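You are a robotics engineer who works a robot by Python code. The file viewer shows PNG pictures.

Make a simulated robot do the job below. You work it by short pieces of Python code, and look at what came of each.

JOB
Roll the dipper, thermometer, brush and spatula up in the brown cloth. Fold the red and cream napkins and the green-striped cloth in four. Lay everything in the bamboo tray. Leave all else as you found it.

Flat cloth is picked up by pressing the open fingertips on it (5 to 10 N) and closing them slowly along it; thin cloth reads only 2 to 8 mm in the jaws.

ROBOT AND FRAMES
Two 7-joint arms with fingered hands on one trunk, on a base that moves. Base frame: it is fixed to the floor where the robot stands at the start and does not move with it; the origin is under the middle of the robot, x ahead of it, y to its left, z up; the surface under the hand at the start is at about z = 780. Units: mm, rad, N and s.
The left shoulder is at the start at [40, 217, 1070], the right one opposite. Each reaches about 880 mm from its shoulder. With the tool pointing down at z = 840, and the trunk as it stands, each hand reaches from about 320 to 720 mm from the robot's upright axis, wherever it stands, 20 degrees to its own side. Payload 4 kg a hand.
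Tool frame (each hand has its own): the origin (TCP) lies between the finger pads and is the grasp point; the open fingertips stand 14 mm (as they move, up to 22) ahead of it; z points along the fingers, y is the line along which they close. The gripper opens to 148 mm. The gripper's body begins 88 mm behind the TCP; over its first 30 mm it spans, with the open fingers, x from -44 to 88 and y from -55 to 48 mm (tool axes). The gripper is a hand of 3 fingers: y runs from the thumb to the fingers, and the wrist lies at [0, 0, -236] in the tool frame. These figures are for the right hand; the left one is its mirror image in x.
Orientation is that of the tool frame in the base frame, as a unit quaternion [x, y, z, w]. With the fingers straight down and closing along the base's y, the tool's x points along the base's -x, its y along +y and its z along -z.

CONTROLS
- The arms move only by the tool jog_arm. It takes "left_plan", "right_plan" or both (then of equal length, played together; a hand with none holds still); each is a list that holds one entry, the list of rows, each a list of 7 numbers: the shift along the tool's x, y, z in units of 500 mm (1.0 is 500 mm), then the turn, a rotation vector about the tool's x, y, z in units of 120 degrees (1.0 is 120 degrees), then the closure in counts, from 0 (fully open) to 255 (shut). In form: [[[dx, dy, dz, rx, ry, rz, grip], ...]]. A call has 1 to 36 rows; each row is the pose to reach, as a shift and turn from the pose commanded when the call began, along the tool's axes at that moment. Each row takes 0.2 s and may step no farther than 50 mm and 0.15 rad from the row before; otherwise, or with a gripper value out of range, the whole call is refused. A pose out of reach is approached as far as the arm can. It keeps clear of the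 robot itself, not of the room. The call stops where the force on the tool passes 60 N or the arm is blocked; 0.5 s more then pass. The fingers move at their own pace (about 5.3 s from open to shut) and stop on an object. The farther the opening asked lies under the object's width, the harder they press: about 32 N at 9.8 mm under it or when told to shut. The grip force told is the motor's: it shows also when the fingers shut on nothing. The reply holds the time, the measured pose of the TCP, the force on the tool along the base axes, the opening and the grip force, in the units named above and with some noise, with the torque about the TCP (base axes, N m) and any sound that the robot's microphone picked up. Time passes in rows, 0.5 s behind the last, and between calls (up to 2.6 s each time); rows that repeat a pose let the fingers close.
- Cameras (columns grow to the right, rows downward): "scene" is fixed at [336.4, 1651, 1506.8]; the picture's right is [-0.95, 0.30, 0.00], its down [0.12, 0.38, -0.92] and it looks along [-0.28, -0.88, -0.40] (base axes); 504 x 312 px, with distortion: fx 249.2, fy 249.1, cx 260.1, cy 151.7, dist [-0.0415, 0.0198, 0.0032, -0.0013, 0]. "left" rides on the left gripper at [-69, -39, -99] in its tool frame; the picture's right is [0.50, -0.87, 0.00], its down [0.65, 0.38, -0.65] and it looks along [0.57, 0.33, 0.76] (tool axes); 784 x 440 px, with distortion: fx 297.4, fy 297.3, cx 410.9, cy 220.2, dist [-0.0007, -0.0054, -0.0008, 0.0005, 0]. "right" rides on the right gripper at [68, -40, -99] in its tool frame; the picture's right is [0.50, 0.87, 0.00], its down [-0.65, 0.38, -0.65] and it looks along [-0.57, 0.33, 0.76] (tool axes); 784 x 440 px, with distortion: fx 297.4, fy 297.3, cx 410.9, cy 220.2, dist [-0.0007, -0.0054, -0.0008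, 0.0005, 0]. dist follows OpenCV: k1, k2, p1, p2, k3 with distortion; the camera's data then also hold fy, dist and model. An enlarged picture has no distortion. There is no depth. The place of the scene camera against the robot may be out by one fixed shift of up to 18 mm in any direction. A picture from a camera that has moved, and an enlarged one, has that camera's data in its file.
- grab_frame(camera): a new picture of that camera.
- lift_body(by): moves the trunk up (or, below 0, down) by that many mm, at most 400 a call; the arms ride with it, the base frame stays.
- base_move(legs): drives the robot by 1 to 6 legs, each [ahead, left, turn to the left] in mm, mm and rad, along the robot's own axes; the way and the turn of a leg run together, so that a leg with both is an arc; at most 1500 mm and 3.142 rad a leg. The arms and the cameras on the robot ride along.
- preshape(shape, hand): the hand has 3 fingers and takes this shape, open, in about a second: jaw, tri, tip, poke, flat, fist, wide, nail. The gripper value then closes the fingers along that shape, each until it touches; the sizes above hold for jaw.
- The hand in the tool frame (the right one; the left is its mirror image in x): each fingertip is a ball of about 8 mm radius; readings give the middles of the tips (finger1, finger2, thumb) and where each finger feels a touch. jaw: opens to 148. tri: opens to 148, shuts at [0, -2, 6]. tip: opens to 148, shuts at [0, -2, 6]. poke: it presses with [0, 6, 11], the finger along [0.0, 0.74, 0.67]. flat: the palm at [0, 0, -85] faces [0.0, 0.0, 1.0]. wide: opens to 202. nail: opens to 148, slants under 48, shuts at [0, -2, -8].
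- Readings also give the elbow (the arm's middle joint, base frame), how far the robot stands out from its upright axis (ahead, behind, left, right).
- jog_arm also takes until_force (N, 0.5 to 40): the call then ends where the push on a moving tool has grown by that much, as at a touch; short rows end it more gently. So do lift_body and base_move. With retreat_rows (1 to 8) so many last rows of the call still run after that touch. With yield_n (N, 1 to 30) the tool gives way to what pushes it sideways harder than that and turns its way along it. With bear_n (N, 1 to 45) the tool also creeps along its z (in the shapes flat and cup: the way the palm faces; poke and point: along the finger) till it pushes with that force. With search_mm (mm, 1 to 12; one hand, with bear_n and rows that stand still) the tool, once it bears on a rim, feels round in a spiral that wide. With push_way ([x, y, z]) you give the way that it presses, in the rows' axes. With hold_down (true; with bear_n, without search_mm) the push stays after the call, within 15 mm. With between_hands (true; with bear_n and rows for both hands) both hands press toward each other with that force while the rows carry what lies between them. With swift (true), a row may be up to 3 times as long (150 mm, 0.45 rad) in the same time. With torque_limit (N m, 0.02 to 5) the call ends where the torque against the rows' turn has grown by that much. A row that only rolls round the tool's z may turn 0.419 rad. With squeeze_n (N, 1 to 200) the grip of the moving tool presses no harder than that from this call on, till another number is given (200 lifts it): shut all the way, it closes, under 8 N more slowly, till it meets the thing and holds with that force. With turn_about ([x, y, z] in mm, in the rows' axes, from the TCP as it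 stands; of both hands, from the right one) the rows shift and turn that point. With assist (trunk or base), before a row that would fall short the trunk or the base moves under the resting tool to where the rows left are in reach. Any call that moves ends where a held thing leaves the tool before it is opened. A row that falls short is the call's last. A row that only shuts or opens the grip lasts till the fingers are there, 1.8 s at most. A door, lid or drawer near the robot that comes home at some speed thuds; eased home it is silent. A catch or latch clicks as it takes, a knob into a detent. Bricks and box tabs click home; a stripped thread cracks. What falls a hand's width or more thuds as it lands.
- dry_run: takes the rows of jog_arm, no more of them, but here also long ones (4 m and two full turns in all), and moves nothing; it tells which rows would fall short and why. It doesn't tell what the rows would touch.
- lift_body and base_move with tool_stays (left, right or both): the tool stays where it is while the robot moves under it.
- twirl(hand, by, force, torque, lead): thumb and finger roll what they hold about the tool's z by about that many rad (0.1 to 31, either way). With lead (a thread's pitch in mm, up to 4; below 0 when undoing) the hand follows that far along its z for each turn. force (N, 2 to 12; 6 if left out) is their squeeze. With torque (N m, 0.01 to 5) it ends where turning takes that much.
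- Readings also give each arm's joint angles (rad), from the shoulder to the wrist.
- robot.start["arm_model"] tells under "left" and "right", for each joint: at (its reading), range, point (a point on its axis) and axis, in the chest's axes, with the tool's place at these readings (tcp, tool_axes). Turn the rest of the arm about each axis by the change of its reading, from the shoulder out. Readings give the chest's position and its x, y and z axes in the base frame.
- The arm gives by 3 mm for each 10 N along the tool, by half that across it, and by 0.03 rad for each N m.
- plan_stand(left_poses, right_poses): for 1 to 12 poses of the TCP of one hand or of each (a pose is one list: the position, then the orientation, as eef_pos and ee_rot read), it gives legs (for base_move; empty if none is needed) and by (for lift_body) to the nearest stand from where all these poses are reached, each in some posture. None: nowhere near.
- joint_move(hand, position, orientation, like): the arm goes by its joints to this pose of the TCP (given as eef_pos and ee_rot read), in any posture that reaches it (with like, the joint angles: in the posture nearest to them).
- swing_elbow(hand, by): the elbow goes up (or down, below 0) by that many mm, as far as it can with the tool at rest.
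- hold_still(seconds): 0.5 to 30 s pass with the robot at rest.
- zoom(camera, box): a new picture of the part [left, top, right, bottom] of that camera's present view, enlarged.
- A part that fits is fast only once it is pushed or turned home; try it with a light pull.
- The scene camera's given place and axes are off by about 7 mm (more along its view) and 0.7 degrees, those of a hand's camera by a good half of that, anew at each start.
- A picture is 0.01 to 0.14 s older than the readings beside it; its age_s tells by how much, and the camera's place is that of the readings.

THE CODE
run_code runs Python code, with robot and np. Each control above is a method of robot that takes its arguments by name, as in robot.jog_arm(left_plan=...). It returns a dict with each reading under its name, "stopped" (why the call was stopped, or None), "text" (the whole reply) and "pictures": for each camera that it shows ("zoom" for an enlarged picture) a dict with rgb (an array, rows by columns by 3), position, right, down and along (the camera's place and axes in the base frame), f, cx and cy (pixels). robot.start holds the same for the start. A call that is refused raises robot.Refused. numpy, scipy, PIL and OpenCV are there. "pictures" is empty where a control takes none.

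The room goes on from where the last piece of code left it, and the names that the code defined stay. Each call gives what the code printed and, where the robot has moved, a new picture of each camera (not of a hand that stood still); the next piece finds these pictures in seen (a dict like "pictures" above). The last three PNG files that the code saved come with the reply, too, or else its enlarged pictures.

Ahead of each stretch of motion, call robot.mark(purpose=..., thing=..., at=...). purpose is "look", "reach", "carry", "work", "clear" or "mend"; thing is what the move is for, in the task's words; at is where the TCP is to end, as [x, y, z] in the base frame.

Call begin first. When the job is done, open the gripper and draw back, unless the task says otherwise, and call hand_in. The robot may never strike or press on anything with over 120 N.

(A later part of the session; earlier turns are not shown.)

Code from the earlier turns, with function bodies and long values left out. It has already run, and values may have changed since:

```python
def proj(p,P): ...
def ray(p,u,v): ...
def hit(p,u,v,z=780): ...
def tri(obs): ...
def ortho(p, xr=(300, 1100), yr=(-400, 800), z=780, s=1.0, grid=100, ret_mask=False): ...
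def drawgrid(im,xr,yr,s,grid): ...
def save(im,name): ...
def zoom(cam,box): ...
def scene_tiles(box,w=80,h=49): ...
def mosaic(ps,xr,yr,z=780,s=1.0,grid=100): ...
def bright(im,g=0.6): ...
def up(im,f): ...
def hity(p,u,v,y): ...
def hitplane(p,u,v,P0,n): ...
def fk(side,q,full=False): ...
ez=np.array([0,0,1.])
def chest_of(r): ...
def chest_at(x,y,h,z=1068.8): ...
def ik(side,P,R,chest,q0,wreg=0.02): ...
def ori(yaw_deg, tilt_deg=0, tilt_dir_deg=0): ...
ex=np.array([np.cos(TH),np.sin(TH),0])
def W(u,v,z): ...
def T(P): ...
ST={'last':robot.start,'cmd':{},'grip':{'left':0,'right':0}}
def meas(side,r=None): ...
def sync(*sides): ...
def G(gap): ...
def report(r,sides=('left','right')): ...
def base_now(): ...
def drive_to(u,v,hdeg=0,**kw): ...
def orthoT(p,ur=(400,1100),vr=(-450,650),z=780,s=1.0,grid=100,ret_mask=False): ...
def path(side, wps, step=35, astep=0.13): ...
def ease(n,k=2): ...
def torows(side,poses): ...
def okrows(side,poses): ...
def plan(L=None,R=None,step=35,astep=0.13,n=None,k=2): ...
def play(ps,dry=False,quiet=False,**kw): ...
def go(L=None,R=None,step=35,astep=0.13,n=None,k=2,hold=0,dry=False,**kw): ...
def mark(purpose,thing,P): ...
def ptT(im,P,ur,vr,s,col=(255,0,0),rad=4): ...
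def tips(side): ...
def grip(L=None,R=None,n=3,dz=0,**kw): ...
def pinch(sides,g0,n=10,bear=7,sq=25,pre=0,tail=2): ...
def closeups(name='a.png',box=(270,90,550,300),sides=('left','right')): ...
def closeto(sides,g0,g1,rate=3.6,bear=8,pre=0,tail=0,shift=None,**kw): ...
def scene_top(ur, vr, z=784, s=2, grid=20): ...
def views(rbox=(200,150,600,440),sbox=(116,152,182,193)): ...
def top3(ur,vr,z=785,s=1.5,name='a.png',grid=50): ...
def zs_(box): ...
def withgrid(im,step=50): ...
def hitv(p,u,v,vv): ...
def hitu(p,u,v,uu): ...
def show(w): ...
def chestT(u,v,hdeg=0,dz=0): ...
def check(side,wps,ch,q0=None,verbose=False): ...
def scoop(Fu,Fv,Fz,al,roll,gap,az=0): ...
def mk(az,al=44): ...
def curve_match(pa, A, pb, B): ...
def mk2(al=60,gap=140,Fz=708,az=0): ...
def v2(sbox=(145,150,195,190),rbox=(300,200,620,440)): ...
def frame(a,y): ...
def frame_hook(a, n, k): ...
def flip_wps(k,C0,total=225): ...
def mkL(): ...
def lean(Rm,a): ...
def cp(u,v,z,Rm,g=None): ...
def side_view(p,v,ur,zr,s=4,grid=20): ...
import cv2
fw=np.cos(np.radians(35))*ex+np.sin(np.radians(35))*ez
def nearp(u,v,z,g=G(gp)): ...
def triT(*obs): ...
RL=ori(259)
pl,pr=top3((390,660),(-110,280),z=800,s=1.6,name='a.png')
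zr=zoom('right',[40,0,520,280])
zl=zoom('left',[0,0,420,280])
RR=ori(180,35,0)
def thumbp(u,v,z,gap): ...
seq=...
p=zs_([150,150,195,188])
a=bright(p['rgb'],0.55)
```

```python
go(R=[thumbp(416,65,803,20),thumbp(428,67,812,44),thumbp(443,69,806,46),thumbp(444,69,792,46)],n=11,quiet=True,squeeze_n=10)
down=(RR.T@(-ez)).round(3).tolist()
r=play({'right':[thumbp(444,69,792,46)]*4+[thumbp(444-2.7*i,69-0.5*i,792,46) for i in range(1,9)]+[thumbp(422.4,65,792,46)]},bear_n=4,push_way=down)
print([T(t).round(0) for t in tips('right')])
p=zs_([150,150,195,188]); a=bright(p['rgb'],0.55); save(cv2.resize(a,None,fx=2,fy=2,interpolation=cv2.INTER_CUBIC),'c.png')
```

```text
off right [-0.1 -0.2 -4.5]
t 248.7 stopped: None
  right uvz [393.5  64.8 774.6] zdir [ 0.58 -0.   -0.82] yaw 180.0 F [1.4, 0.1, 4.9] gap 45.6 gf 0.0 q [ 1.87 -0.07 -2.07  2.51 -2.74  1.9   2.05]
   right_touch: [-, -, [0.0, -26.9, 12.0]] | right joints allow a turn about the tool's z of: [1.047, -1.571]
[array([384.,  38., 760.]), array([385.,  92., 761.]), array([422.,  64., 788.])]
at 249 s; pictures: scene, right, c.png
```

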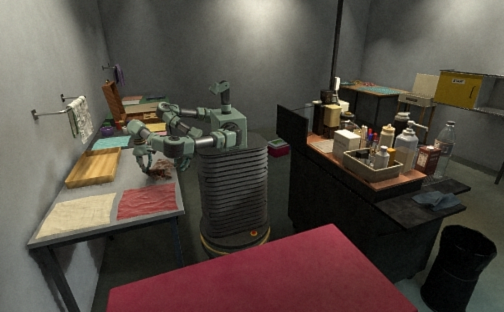

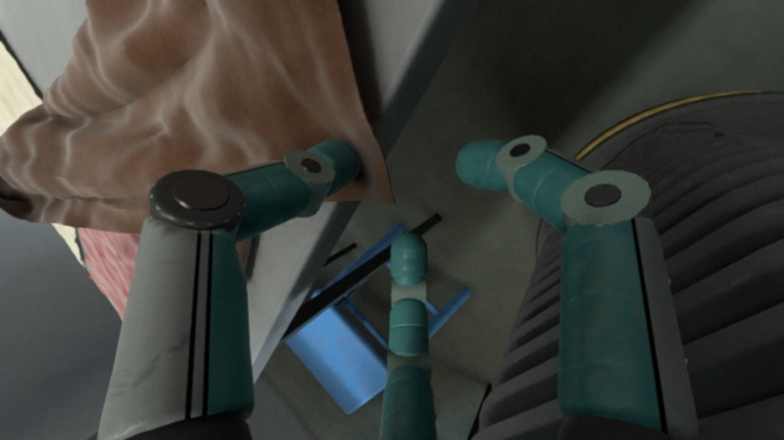

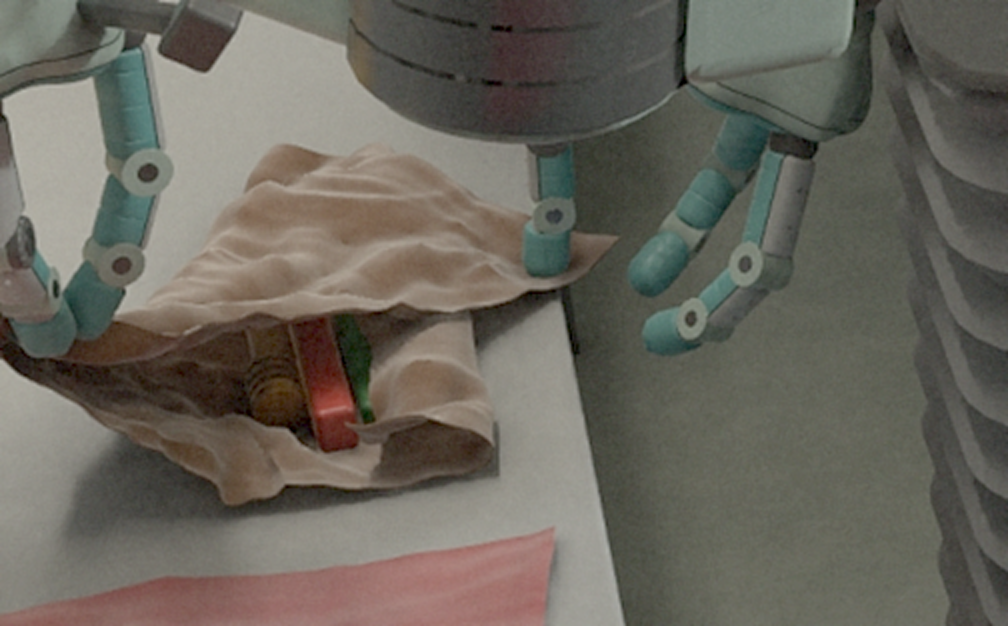

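```python
seq=[(422.5,64.5,790,40),(422.5,64.5,790.5,34),(422.5,64.5,790.5,28),(422.5,64.5,791,22),(422,64.5,791,16),(421,64.5,792,10),(420.5,64.5,793,4),(420.5,64.5,793.5,0),(420.5,64.5,794,0),(420.5,64.5,794,0),(420.5,64.5,794,0),(420.5,64.5,794,0)]
r=play({'right':[thumbp(*s) for s in seq]},squeeze_n=10)
print([T(t).round(0) for t in tips('right')])
p=zs_([150,150,195,188]); a=bright(p['rgb'],0.55); save(cv2.resize(a,None,fx=2,fy=2,interpolation=cv2.INTER_CUBIC),'c.png')
```

```text
t 251.5 stopped: None
  right uvz [410.   64.1 793. ] zdir [ 0.57 -0.   -0.82] yaw 180.2 F [-1.0, -0.5, 0.9] gap 0.0 gf 9.5 q [ 1.91  0.   -2.02  2.48 -2.68  1.85  1.97]
   left_mean force: [0.34, -0.03, 0.24] | right_mean force: [-0.81, -0.47, 0.67] | right joints allow a turn about the tool's z of: [1.222, -1.92]
[array([412.,  59., 783.]), array([412.,  70., 784.]), array([419.,  64., 788.])]
at 252 s; pictures: scene, right, c.png
```

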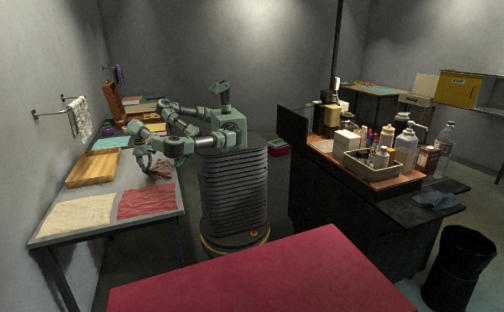

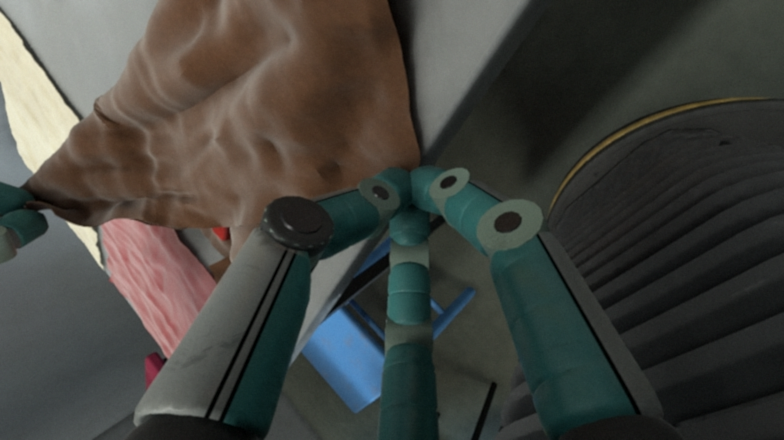

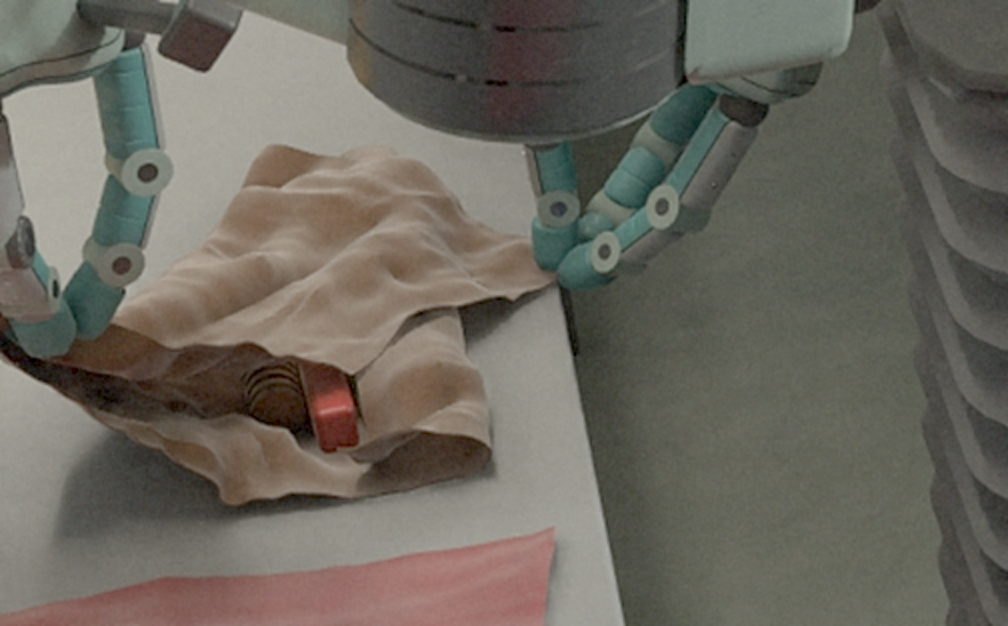

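```python
go(L=[(W(540,192,880),RL,255)],R=[thumbp(418,65,806,20),thumbp(430,67,815,44),thumbp(444,67,808,46),thumbp(445,67,793,46)],n=11,hold=1,quiet=True,squeeze_n=10)
print([T(t).round(0) for t in tips('right')])
p=zs_([150,150,195,188]); a=bright(p['rgb'],0.55); save(cv2.resize(a,None,fx=2,fy=2,interpolation=cv2.INTER_CUBIC),'c.png')
pl,pr=top3((390,600),(-110,280),z=788,s=1.6,name='a.png')
```

```text
[array([407.,  39., 766.]), array([407.,  94., 765.]), array([444.,  67., 791.])]
at 254 s; pictures: scene, right, left, c.png, a.png
```

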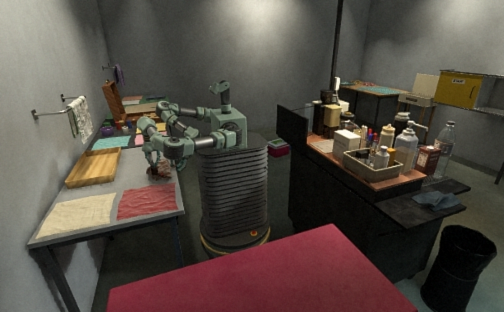

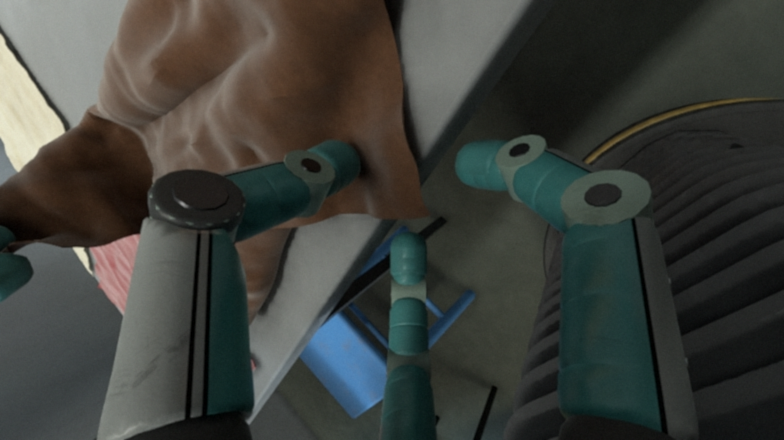

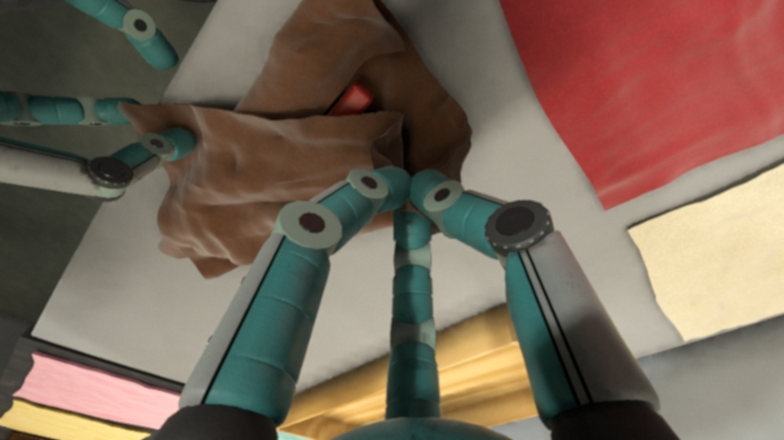

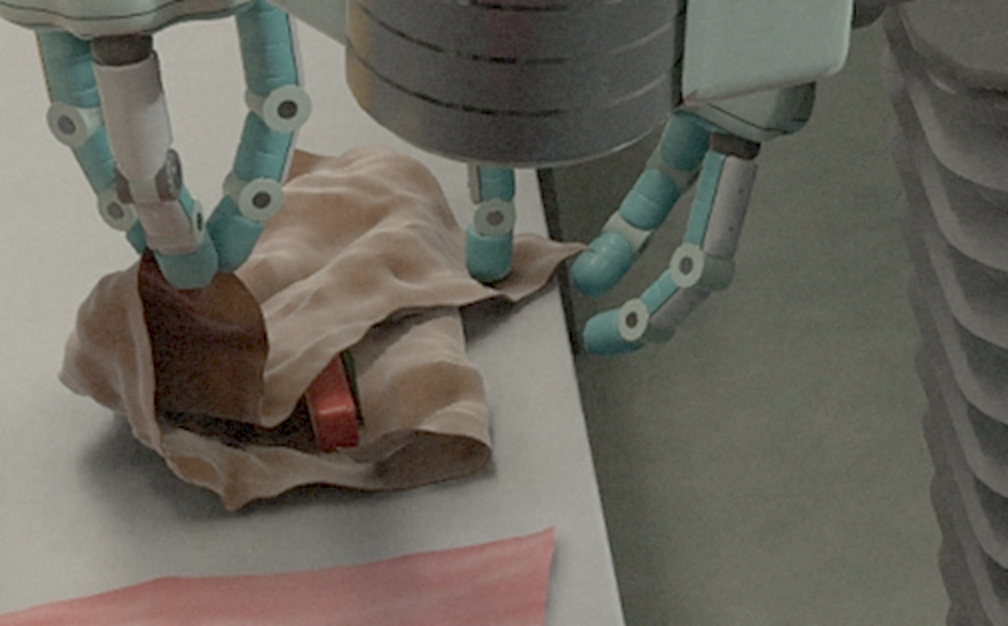

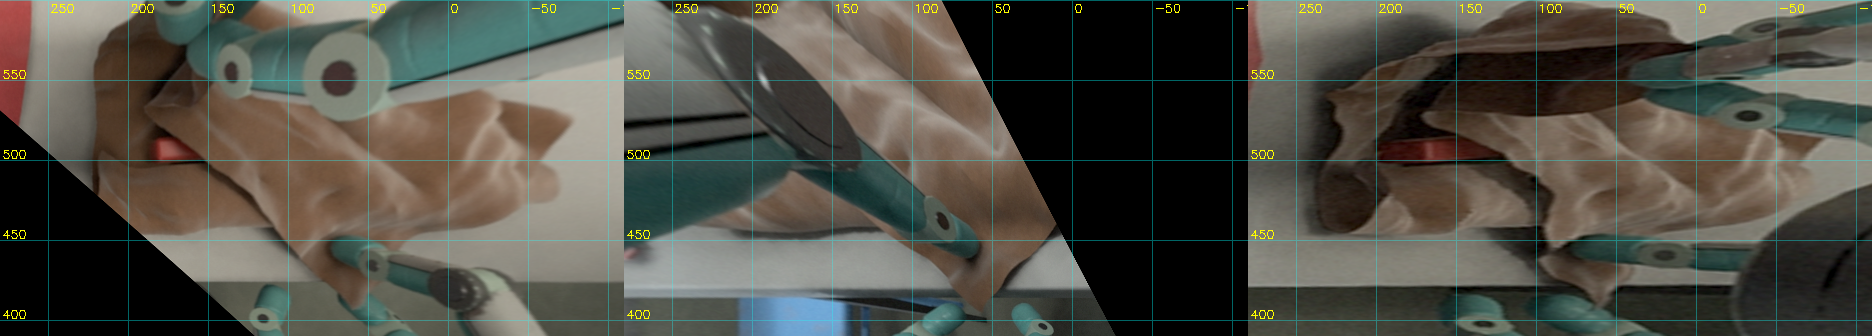

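```python
r=play({'right':[thumbp(445,67,793,46)]*4+[thumbp(445-2.7*i,67-2.5*i,793,46) for i in range(1,9)]+[thumbp(423.4,47,793,46)]},bear_n=4,push_way=down,quiet=True)
print([T(t).round(0) for t in tips('right')], r['right_contact_force'])
P0,R0=ST['cmd']['right']
gaps=[40,34,28,22,16,10,5,0,0,0,0,0]
sh=[min(46-g,40)/2 for g in gaps]
r=play({'right':[(P0+s*fw,R0,G(g)) for s,g in zip(sh,gaps)]},squeeze_n=10)
print([T(t).round(0) for t in tips('right')])
p=zs_([150,150,195,188]); a=bright(p['rgb'],0.55); save(cv2.resize(a,None,fx=2,fy=2,interpolation=cv2.INTER_CUBIC),'c.png')
```

```text
[array([393.,  27., 761.]), array([393.,  81., 760.]), array([431.,  54., 787.])] [-0.2, 0.5, 7.6]
t 260.0 stopped: None
  right uvz [414.7  51.8 785.1] zdir [ 0.57 -0.   -0.82] yaw 180.2 F [-5.0, -1.6, 2.8] gap 16.0 gf 9.8 q [ 1.89  0.04 -2.06  2.49 -2.72  1.84  1.96]
   left_mean force: [0.64, 0.22, 0.14] | right_mean force: [-4.88, -1.34, 1.84] | right_touch: [[3.7, 1.1, 9.4], [-4.1, 1.7, 8.1], -] | right joints allow a turn about the tool's z of: [1.222, -1.92]
[array([412.,  46., 781.]), array([412.,  58., 781.]), array([425.,  52., 789.])]
at 260 s; pictures: scene, right, c.png
```

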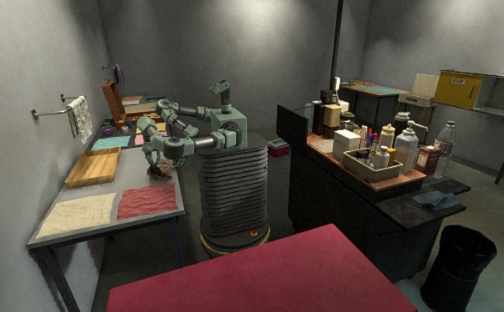

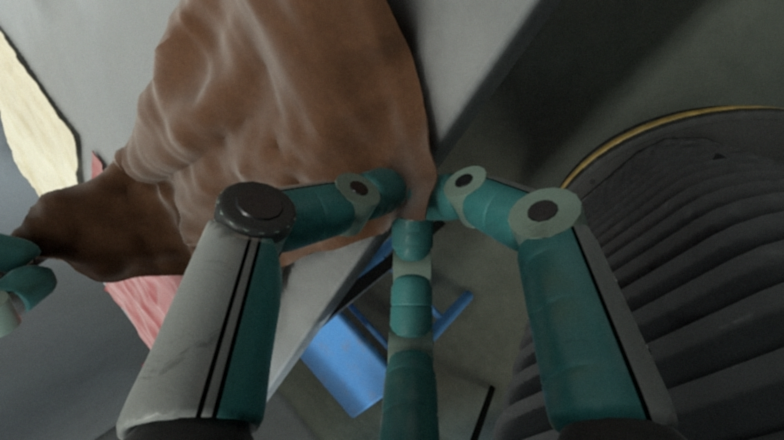

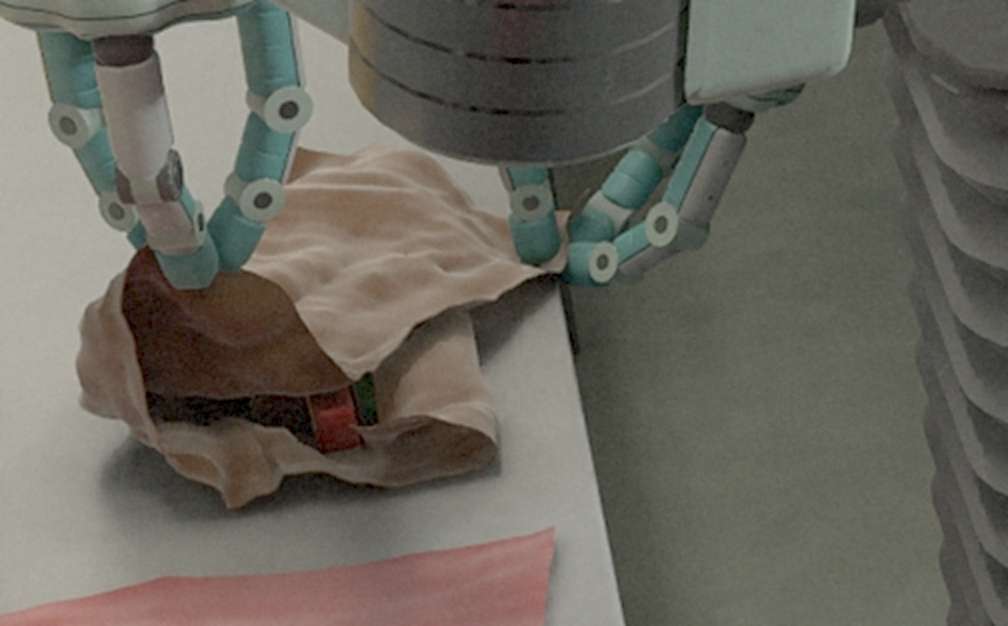

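```python
P0,R0=meas('right')
ds=[(-2,0),(-3.5,0),(-5,0.3),(-5,1),(-5,2),(-5,3),(-5,4),(-5,5),(-5,7),(-5,9),(-5,9)]
r=play({'right':[(P0+a*ex+b*ez,R0,255) for a,b in ds]},squeeze_n=10)
print([T(t).round(0) for t in tips('right')])
p=zs_([150,150,195,188]); a=bright(p['rgb'],0.55); save(cv2.resize(a,None,fx=2,fy=2,interpolation=cv2.INTER_CUBIC),'c.png')
```

```text
t 262.7 stopped: None
  right uvz [408.8  50.6 792.5] zdir [ 0.57 -0.   -0.82] yaw 180.2 F [-0.3, -1.2, -0.3] gap 10.6 gf 10.2 q [ 1.91  0.03 -2.04  2.52 -2.71  1.86  1.97]
   right joints allow a turn about the tool's z of: [1.222, -2.094]
[array([407.,  44., 788.]), array([406.,  56., 787.]), array([419.,  51., 795.])]
at 263 s; pictures: scene, right, c.png
```

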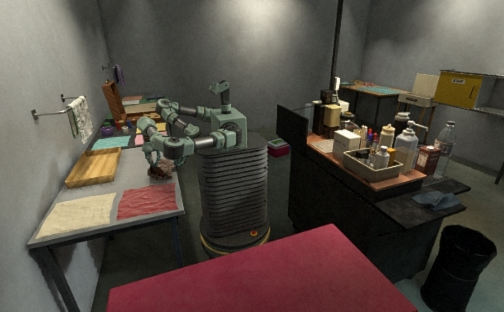

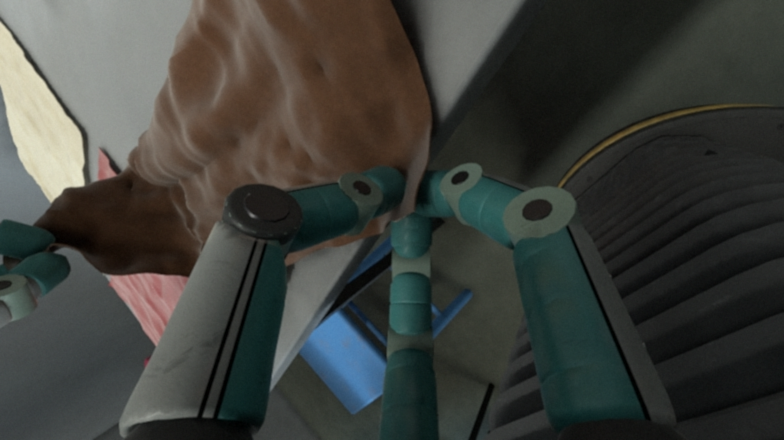

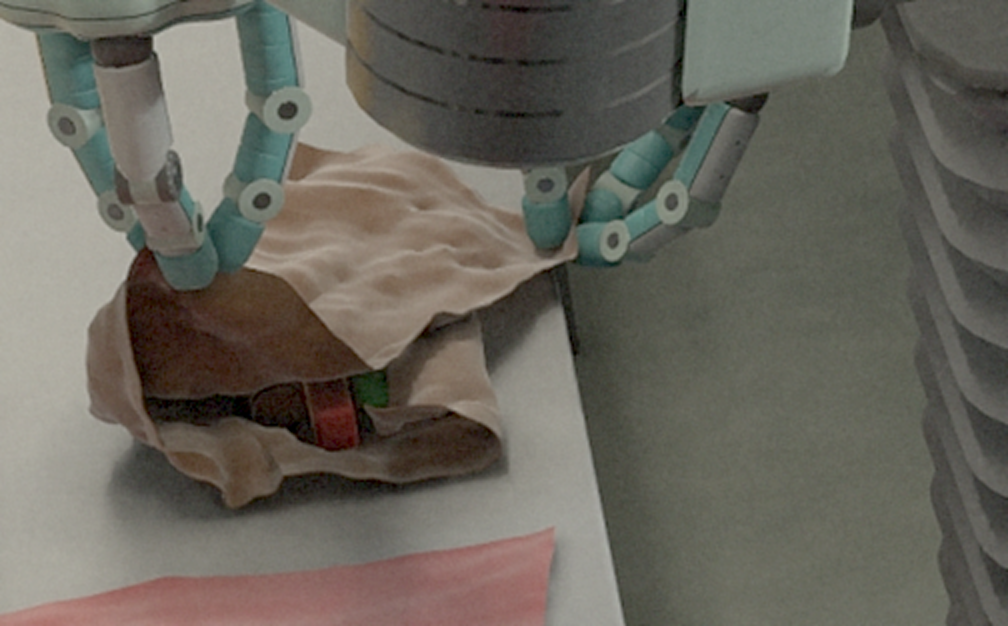

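```python
mark('mend','open the outer layer to roll again tighter',W(610,-38,850))
wl=[(W(535,200,886),RL,255),(W(545,215,895),RL,255),(W(570,226,890),RL,255),(W(598,230,868),RL,255),(W(612,230,848),RL,255)]
wr=[(W(418,35,830),ori(180,32,0),255),(W(470,-5,876),ori(180,25,0),255),(W(535,-30,885),ori(180,16,0),255),(W(585,-36,866),ori(180,10,0),255),(W(606,-36,846),ori(180,8,0),255)]
go(L=wl,R=wr,step=18,hold=1,squeeze_n=10)
p=zs_([135,140,195,188]); a=bright(p['rgb'],0.55); save(cv2.resize(a,None,fx=2,fy=2,interpolation=cv2.INTER_CUBIC),'c.png')
pl,pr=top3((390,660),(-110,280),z=795,s=1.6,name='a.png')
```

```text
t 266.7 stopped: None
  left uvz [612.1 226.9 848.8] zdir [ 0.   -0.01 -1.  ] yaw 258.6 F [0.4, -6.3, 0.6] gap 0.0 gf 10.0 q [ 1.62  0.47 -1.46  1.42 -2.27  2.11  1.6 ]
  right uvz [604.7 -36.2 845.3] zdir [ 0.14  0.   -0.99] yaw 180.2 F [-2.0, 5.7, -0.5] gap 9.5 gf 10.2 q [ 1.92  0.43 -1.93  1.6  -1.84  1.53  0.66]
   left joints allow a turn about the tool's z of: [4.712, -1.745] | right joints allow a turn about the tool's z of: [2.443, -3.665]
at 267 s; pictures: scene, right, left, c.png, a.png
```

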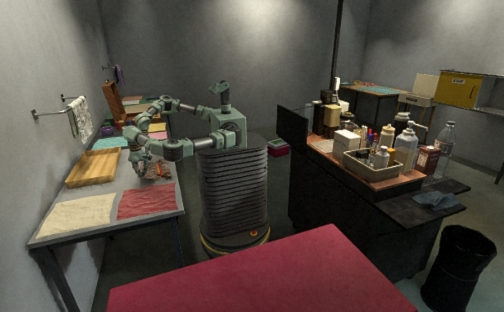

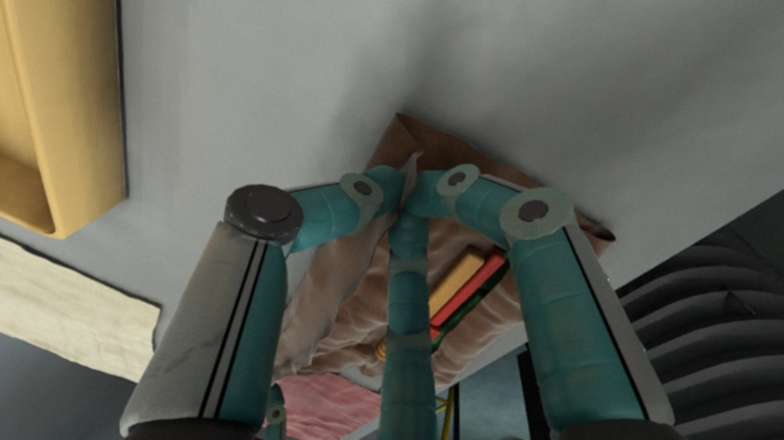

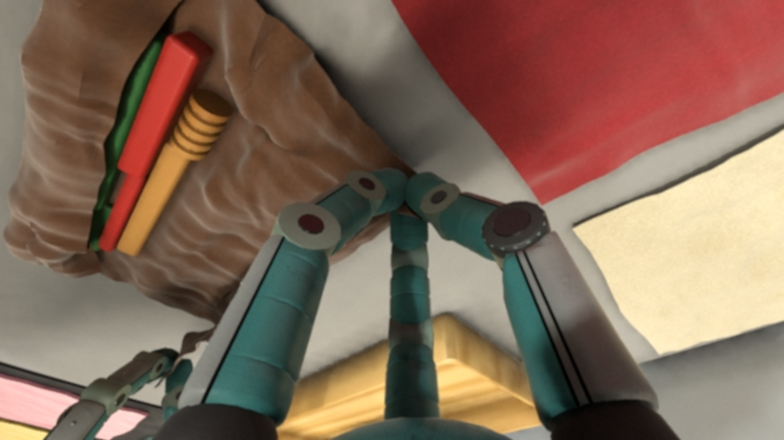

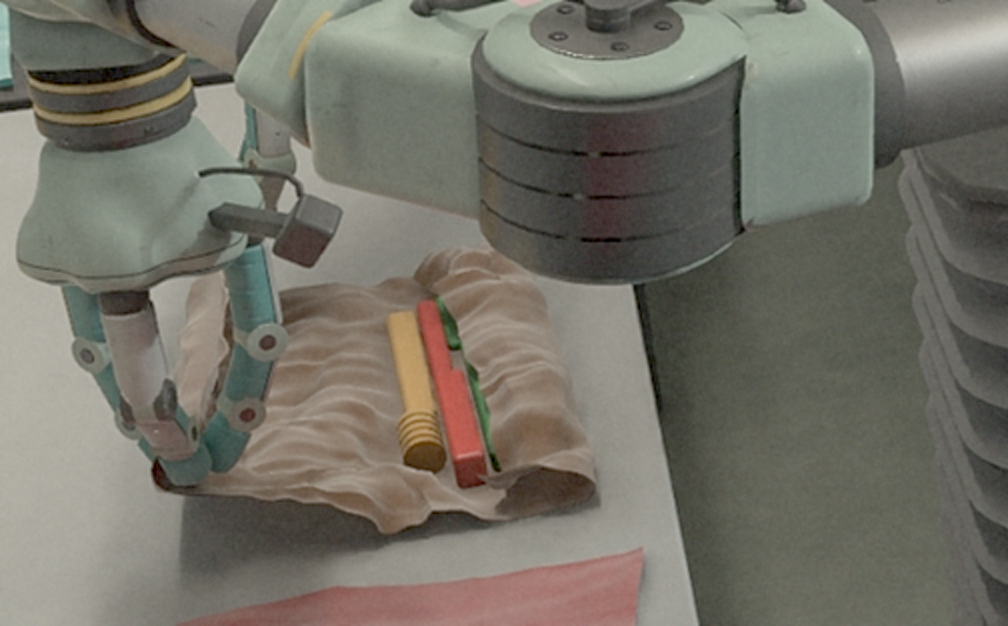

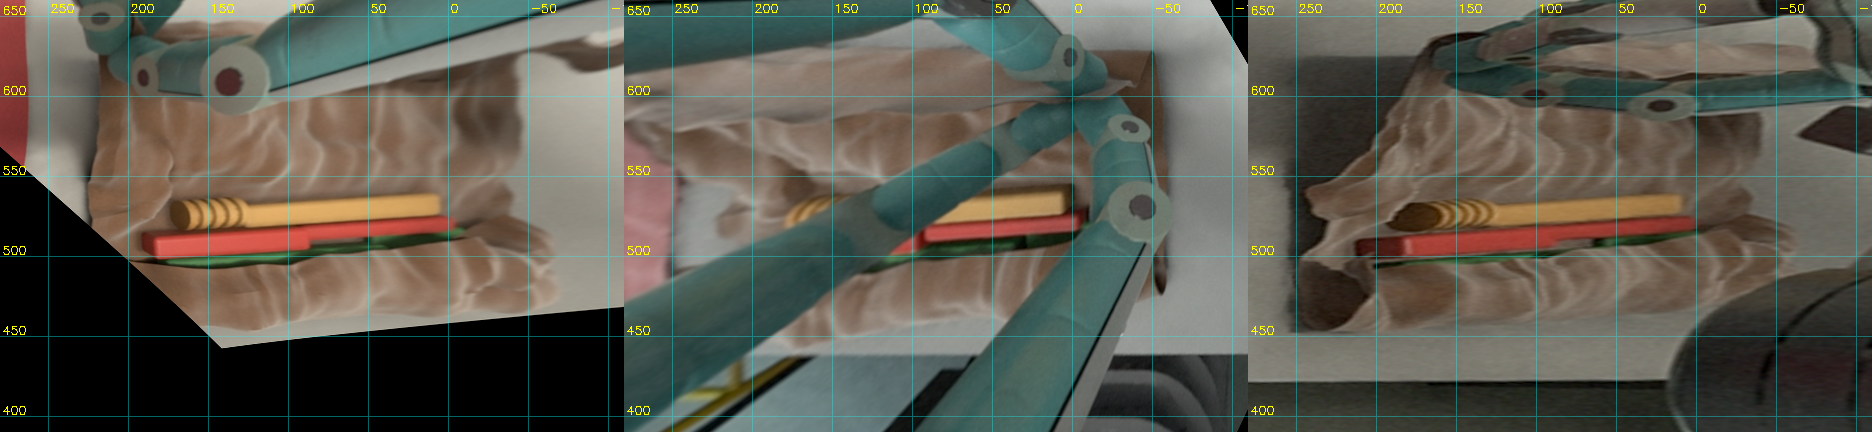

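```python
zl=zoom('left',[0,0,300,300]); save(cv2.resize(bright(zl['rgb'],0.6),None,fx=1.8,fy=1.8,interpolation=cv2.INTER_CUBIC),'a.png')
zr=zoom('right',[360,200,560,410]); save(cv2.resize(bright(zr['rgb'],0.6),None,fx=1.6,fy=1.6,interpolation=cv2.INTER_CUBIC),'b.png')
p=zs_([152,158,178,182]); a=bright(p['rgb'],0.55); save(cv2.resize(a,None,fx=2.4,fy=2.4,interpolation=cv2.INTER_CUBIC),'c.png')
```

```text
at 267 s; pictures: a.png, b.png, c.png
```

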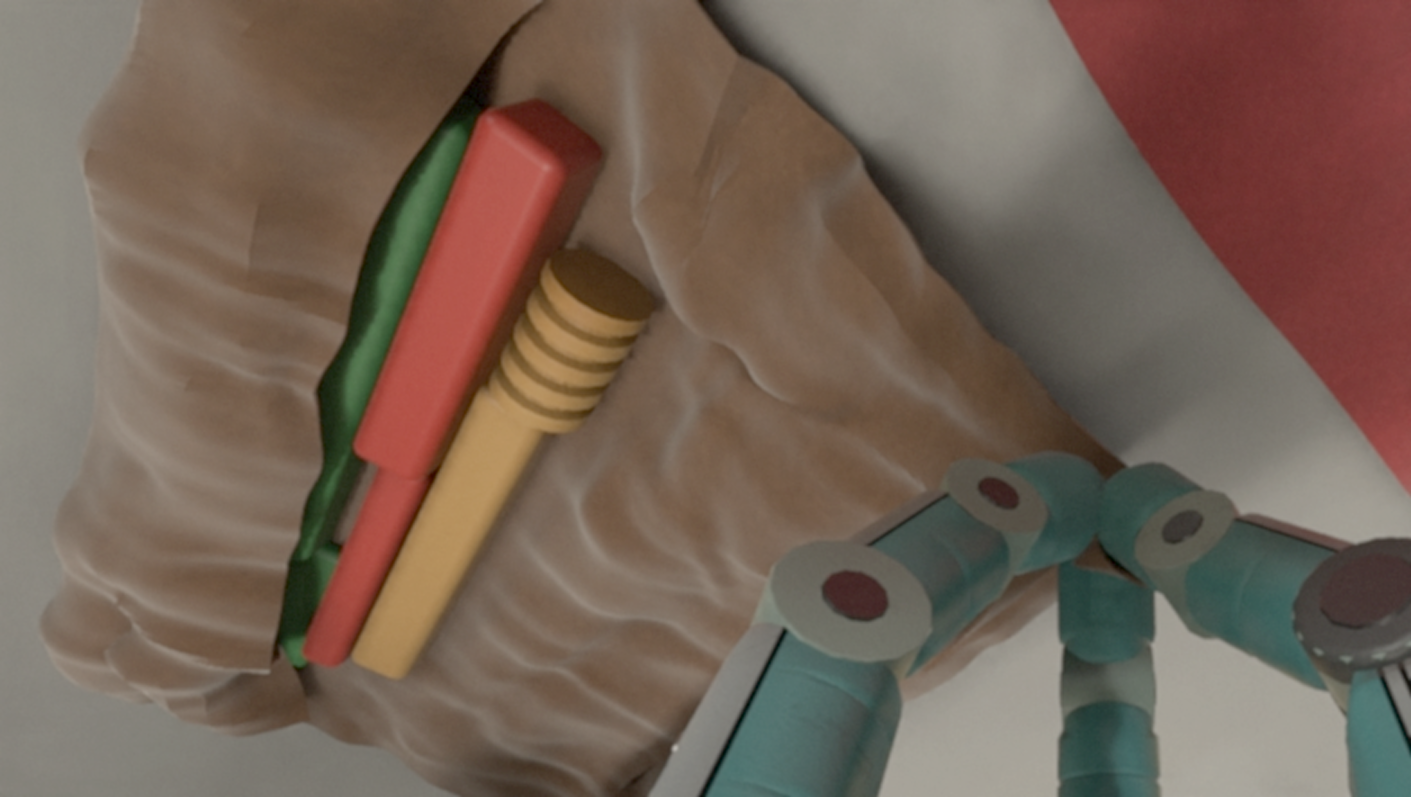

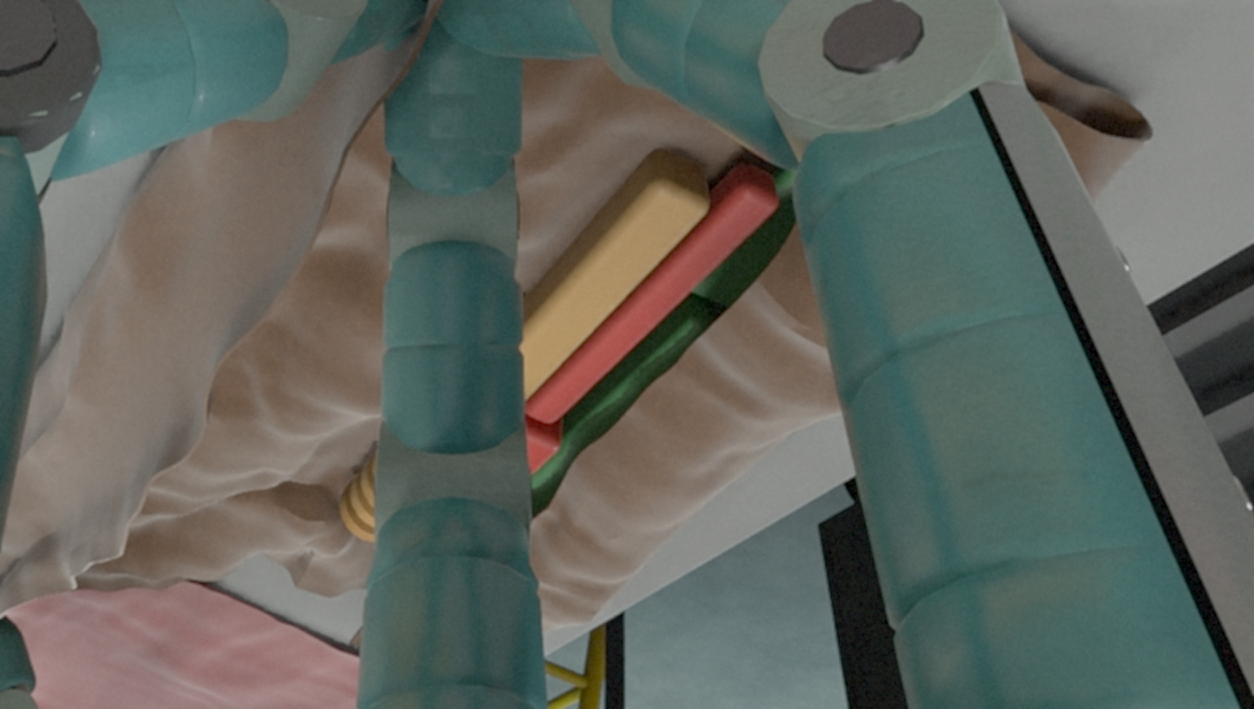

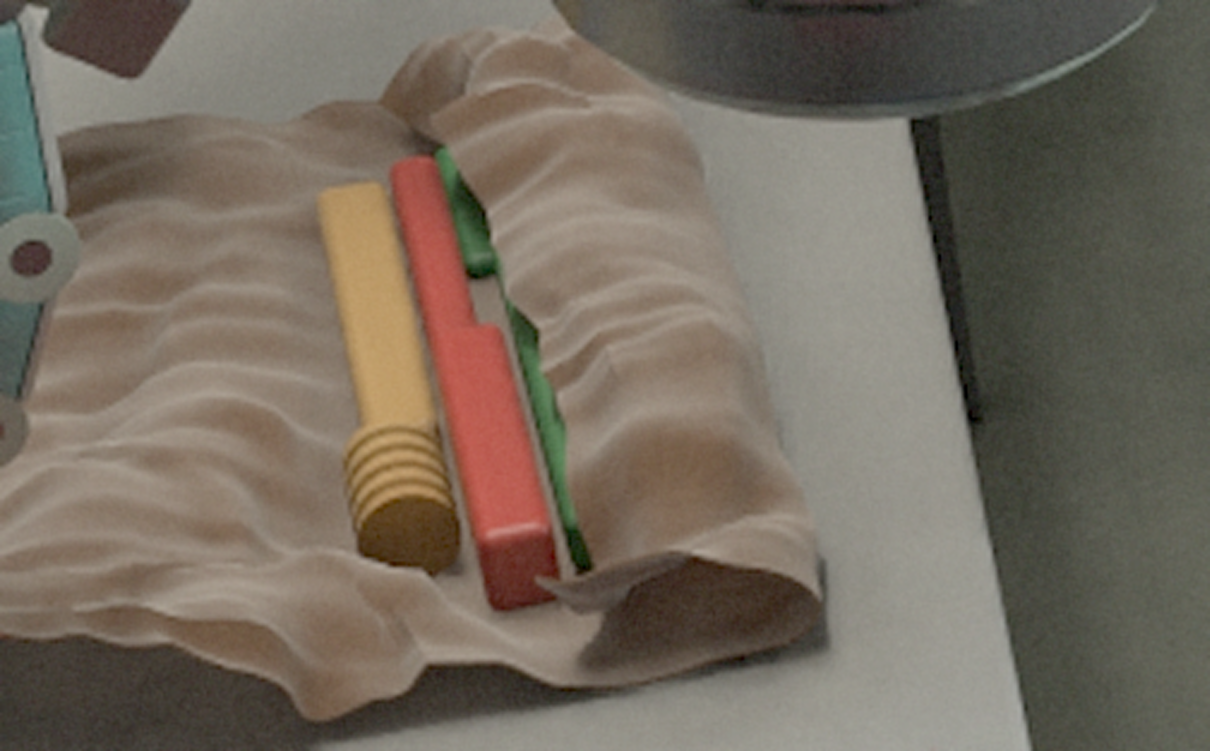

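```python
go(L=[(W(640,226,828),RL,255),(W(662,226,803),RL,255)],R=[(W(636,-31,828),ori(180,5,0),255),(W(660,-31,803),ori(180,0,0),255)],step=14,hold=1,squeeze_n=10)
p=zs_([130,145,190,190]); a=bright(p['rgb'],0.55); save(cv2.resize(a,None,fx=2,fy=2,interpolation=cv2.INTER_CUBIC),'c.png')
pl,pr=top3((420,720),(-110,280),z=790,s=1.6,name='a.png')
```

```text
t 268.7 stopped: None
  left uvz [662.4 224.8 803.2] zdir [ 0. -0. -1.] yaw 258.7 F [-0.2, -2.3, 0.4] gap 0.0 gf 10.2 q [ 1.56  0.36 -1.48  1.13 -2.28  2.    1.48]
  right uvz [658.4 -32.7 801.5] zdir [ 0.  0. -1.] yaw 180.1 F [-1.2, 1.3, 0.5] gap 9.2 gf 10.2 q [ 1.78  0.26 -1.97  1.12 -1.72  1.62  0.3 ]
   left joints allow a turn about the tool's z of: [4.538, -1.745] | right joints allow a turn about the tool's z of: [2.793, -3.142]
at 269 s; pictures: scene, right, left, c.png, a.png
```

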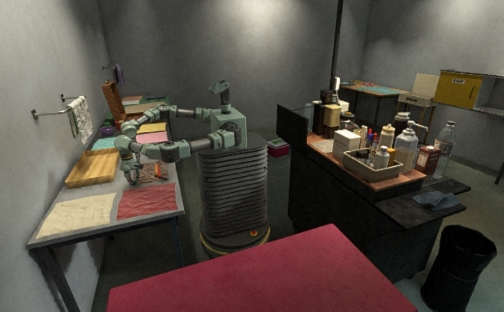

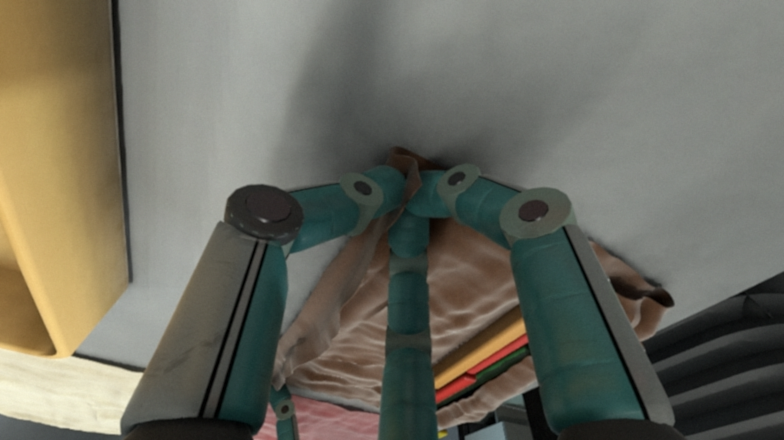

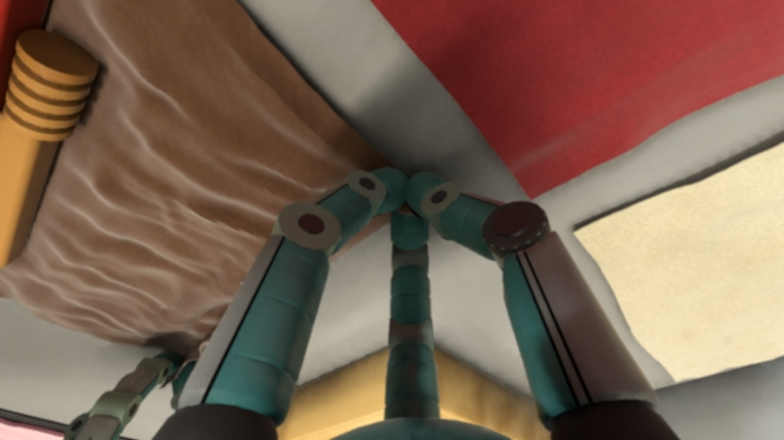

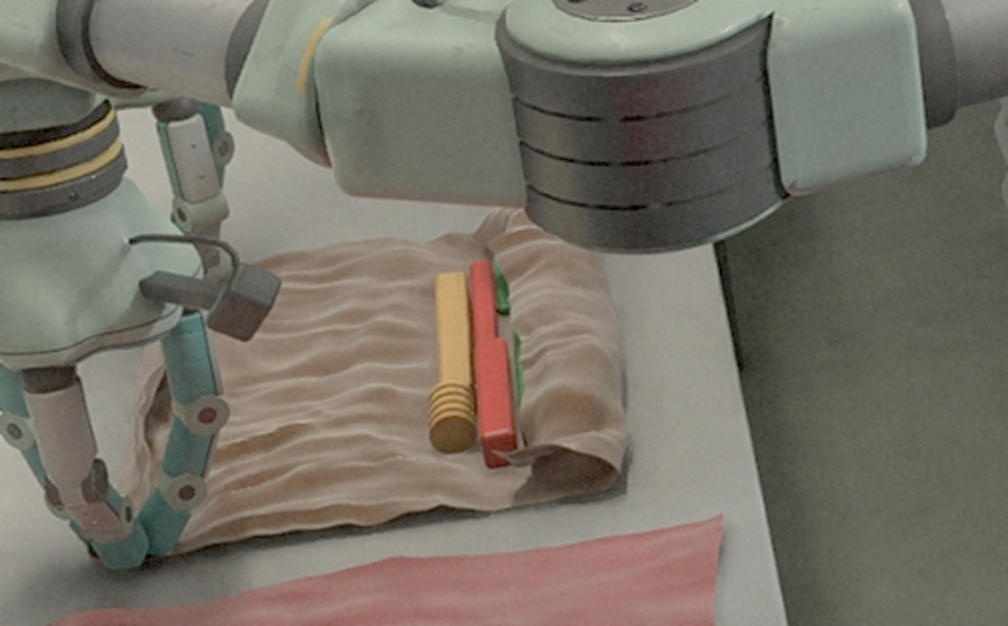

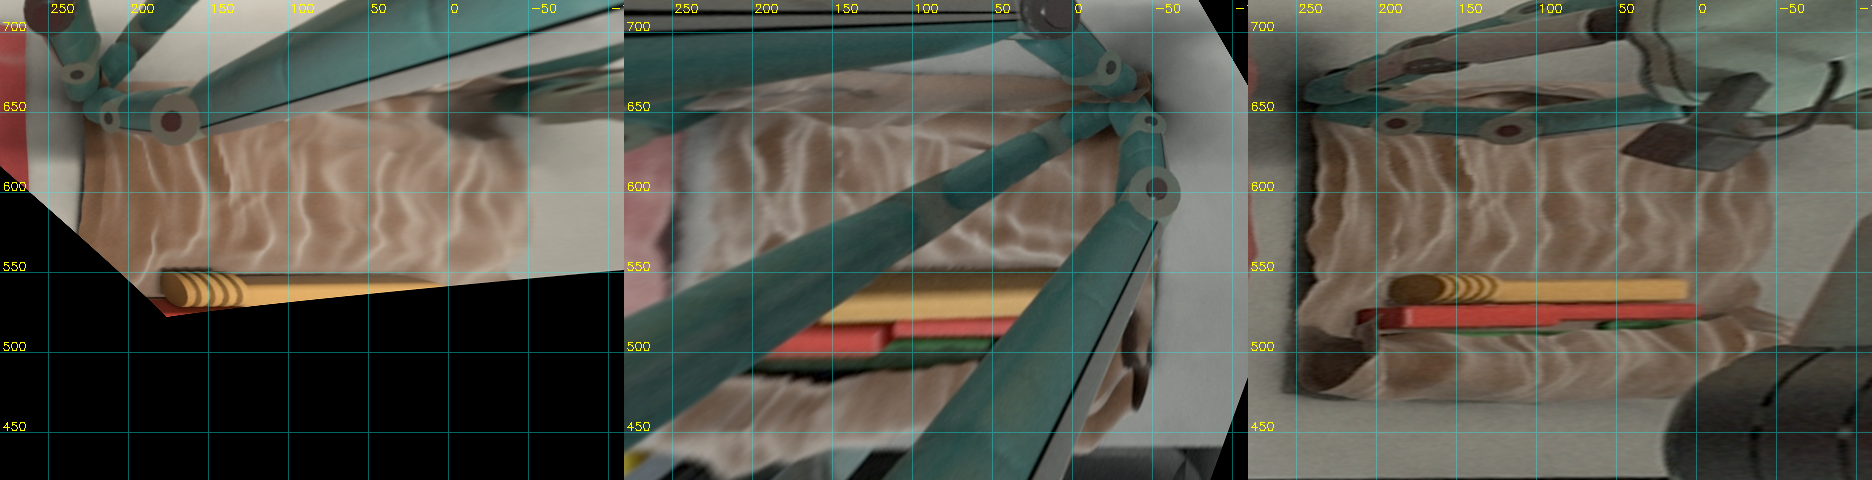

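```python
Pl,_=ST['cmd']['left']; Pr,_=ST['cmd']['right']
RR=ori(180)
play({'left':[(Pl+i*1.0*ex,RL,G(36)) for i in range(1,6)],'right':[(Pr+i*1.0*ex,RR,G(36)) for i in range(1,6)]},quiet=True,squeeze_n=10)
mark('mend','corners of the inner flap',W(510,212,850))
go(L=[(W(668,226,835),RL,G(36)),(W(600,222,862),RL,G(36)),(W(515,214,852),RL,G(36))],R=[(W(664,-34,835),RR,G(36)),(W(600,-40,862),ori(165),G(36)),(W(515,-45,852),ori(150),G(36))],step=25,hold=1)
p=zs_([130,145,190,190]); a=bright(p['rgb'],0.55); save(cv2.resize(a,None,fx=2,fy=2,interpolation=cv2.INTER_CUBIC),'c.png')
pl,pr=top3((420,720),(-110,280),z=790,s=1.6,name='a.png')
```

```text
t 273.7 stopped: None
  left uvz [514.8 213.9 851.9] zdir [ 0. -0. -1.] yaw 258.7 F [0.2, -0.1, 0.1] gap 37.0 gf 0.1 q [ 1.57  0.57 -1.37  1.86 -2.3   2.2   1.9 ]
  right uvz [513.2 -47.1 850.3] zdir [ 0.  0. -1.] yaw 150.0 F [-0.3, -0.1, -1.0] gap 36.7 gf 0.2 q [ 1.95  0.53 -1.91  1.87 -1.78  1.6   1.3 ]
   left joints allow a turn about the tool's z of: [5.061, -1.396] | right joints allow a turn about the tool's z of: [1.745, -4.189]
at 274 s; pictures: scene, right, left, c.png, a.png
```

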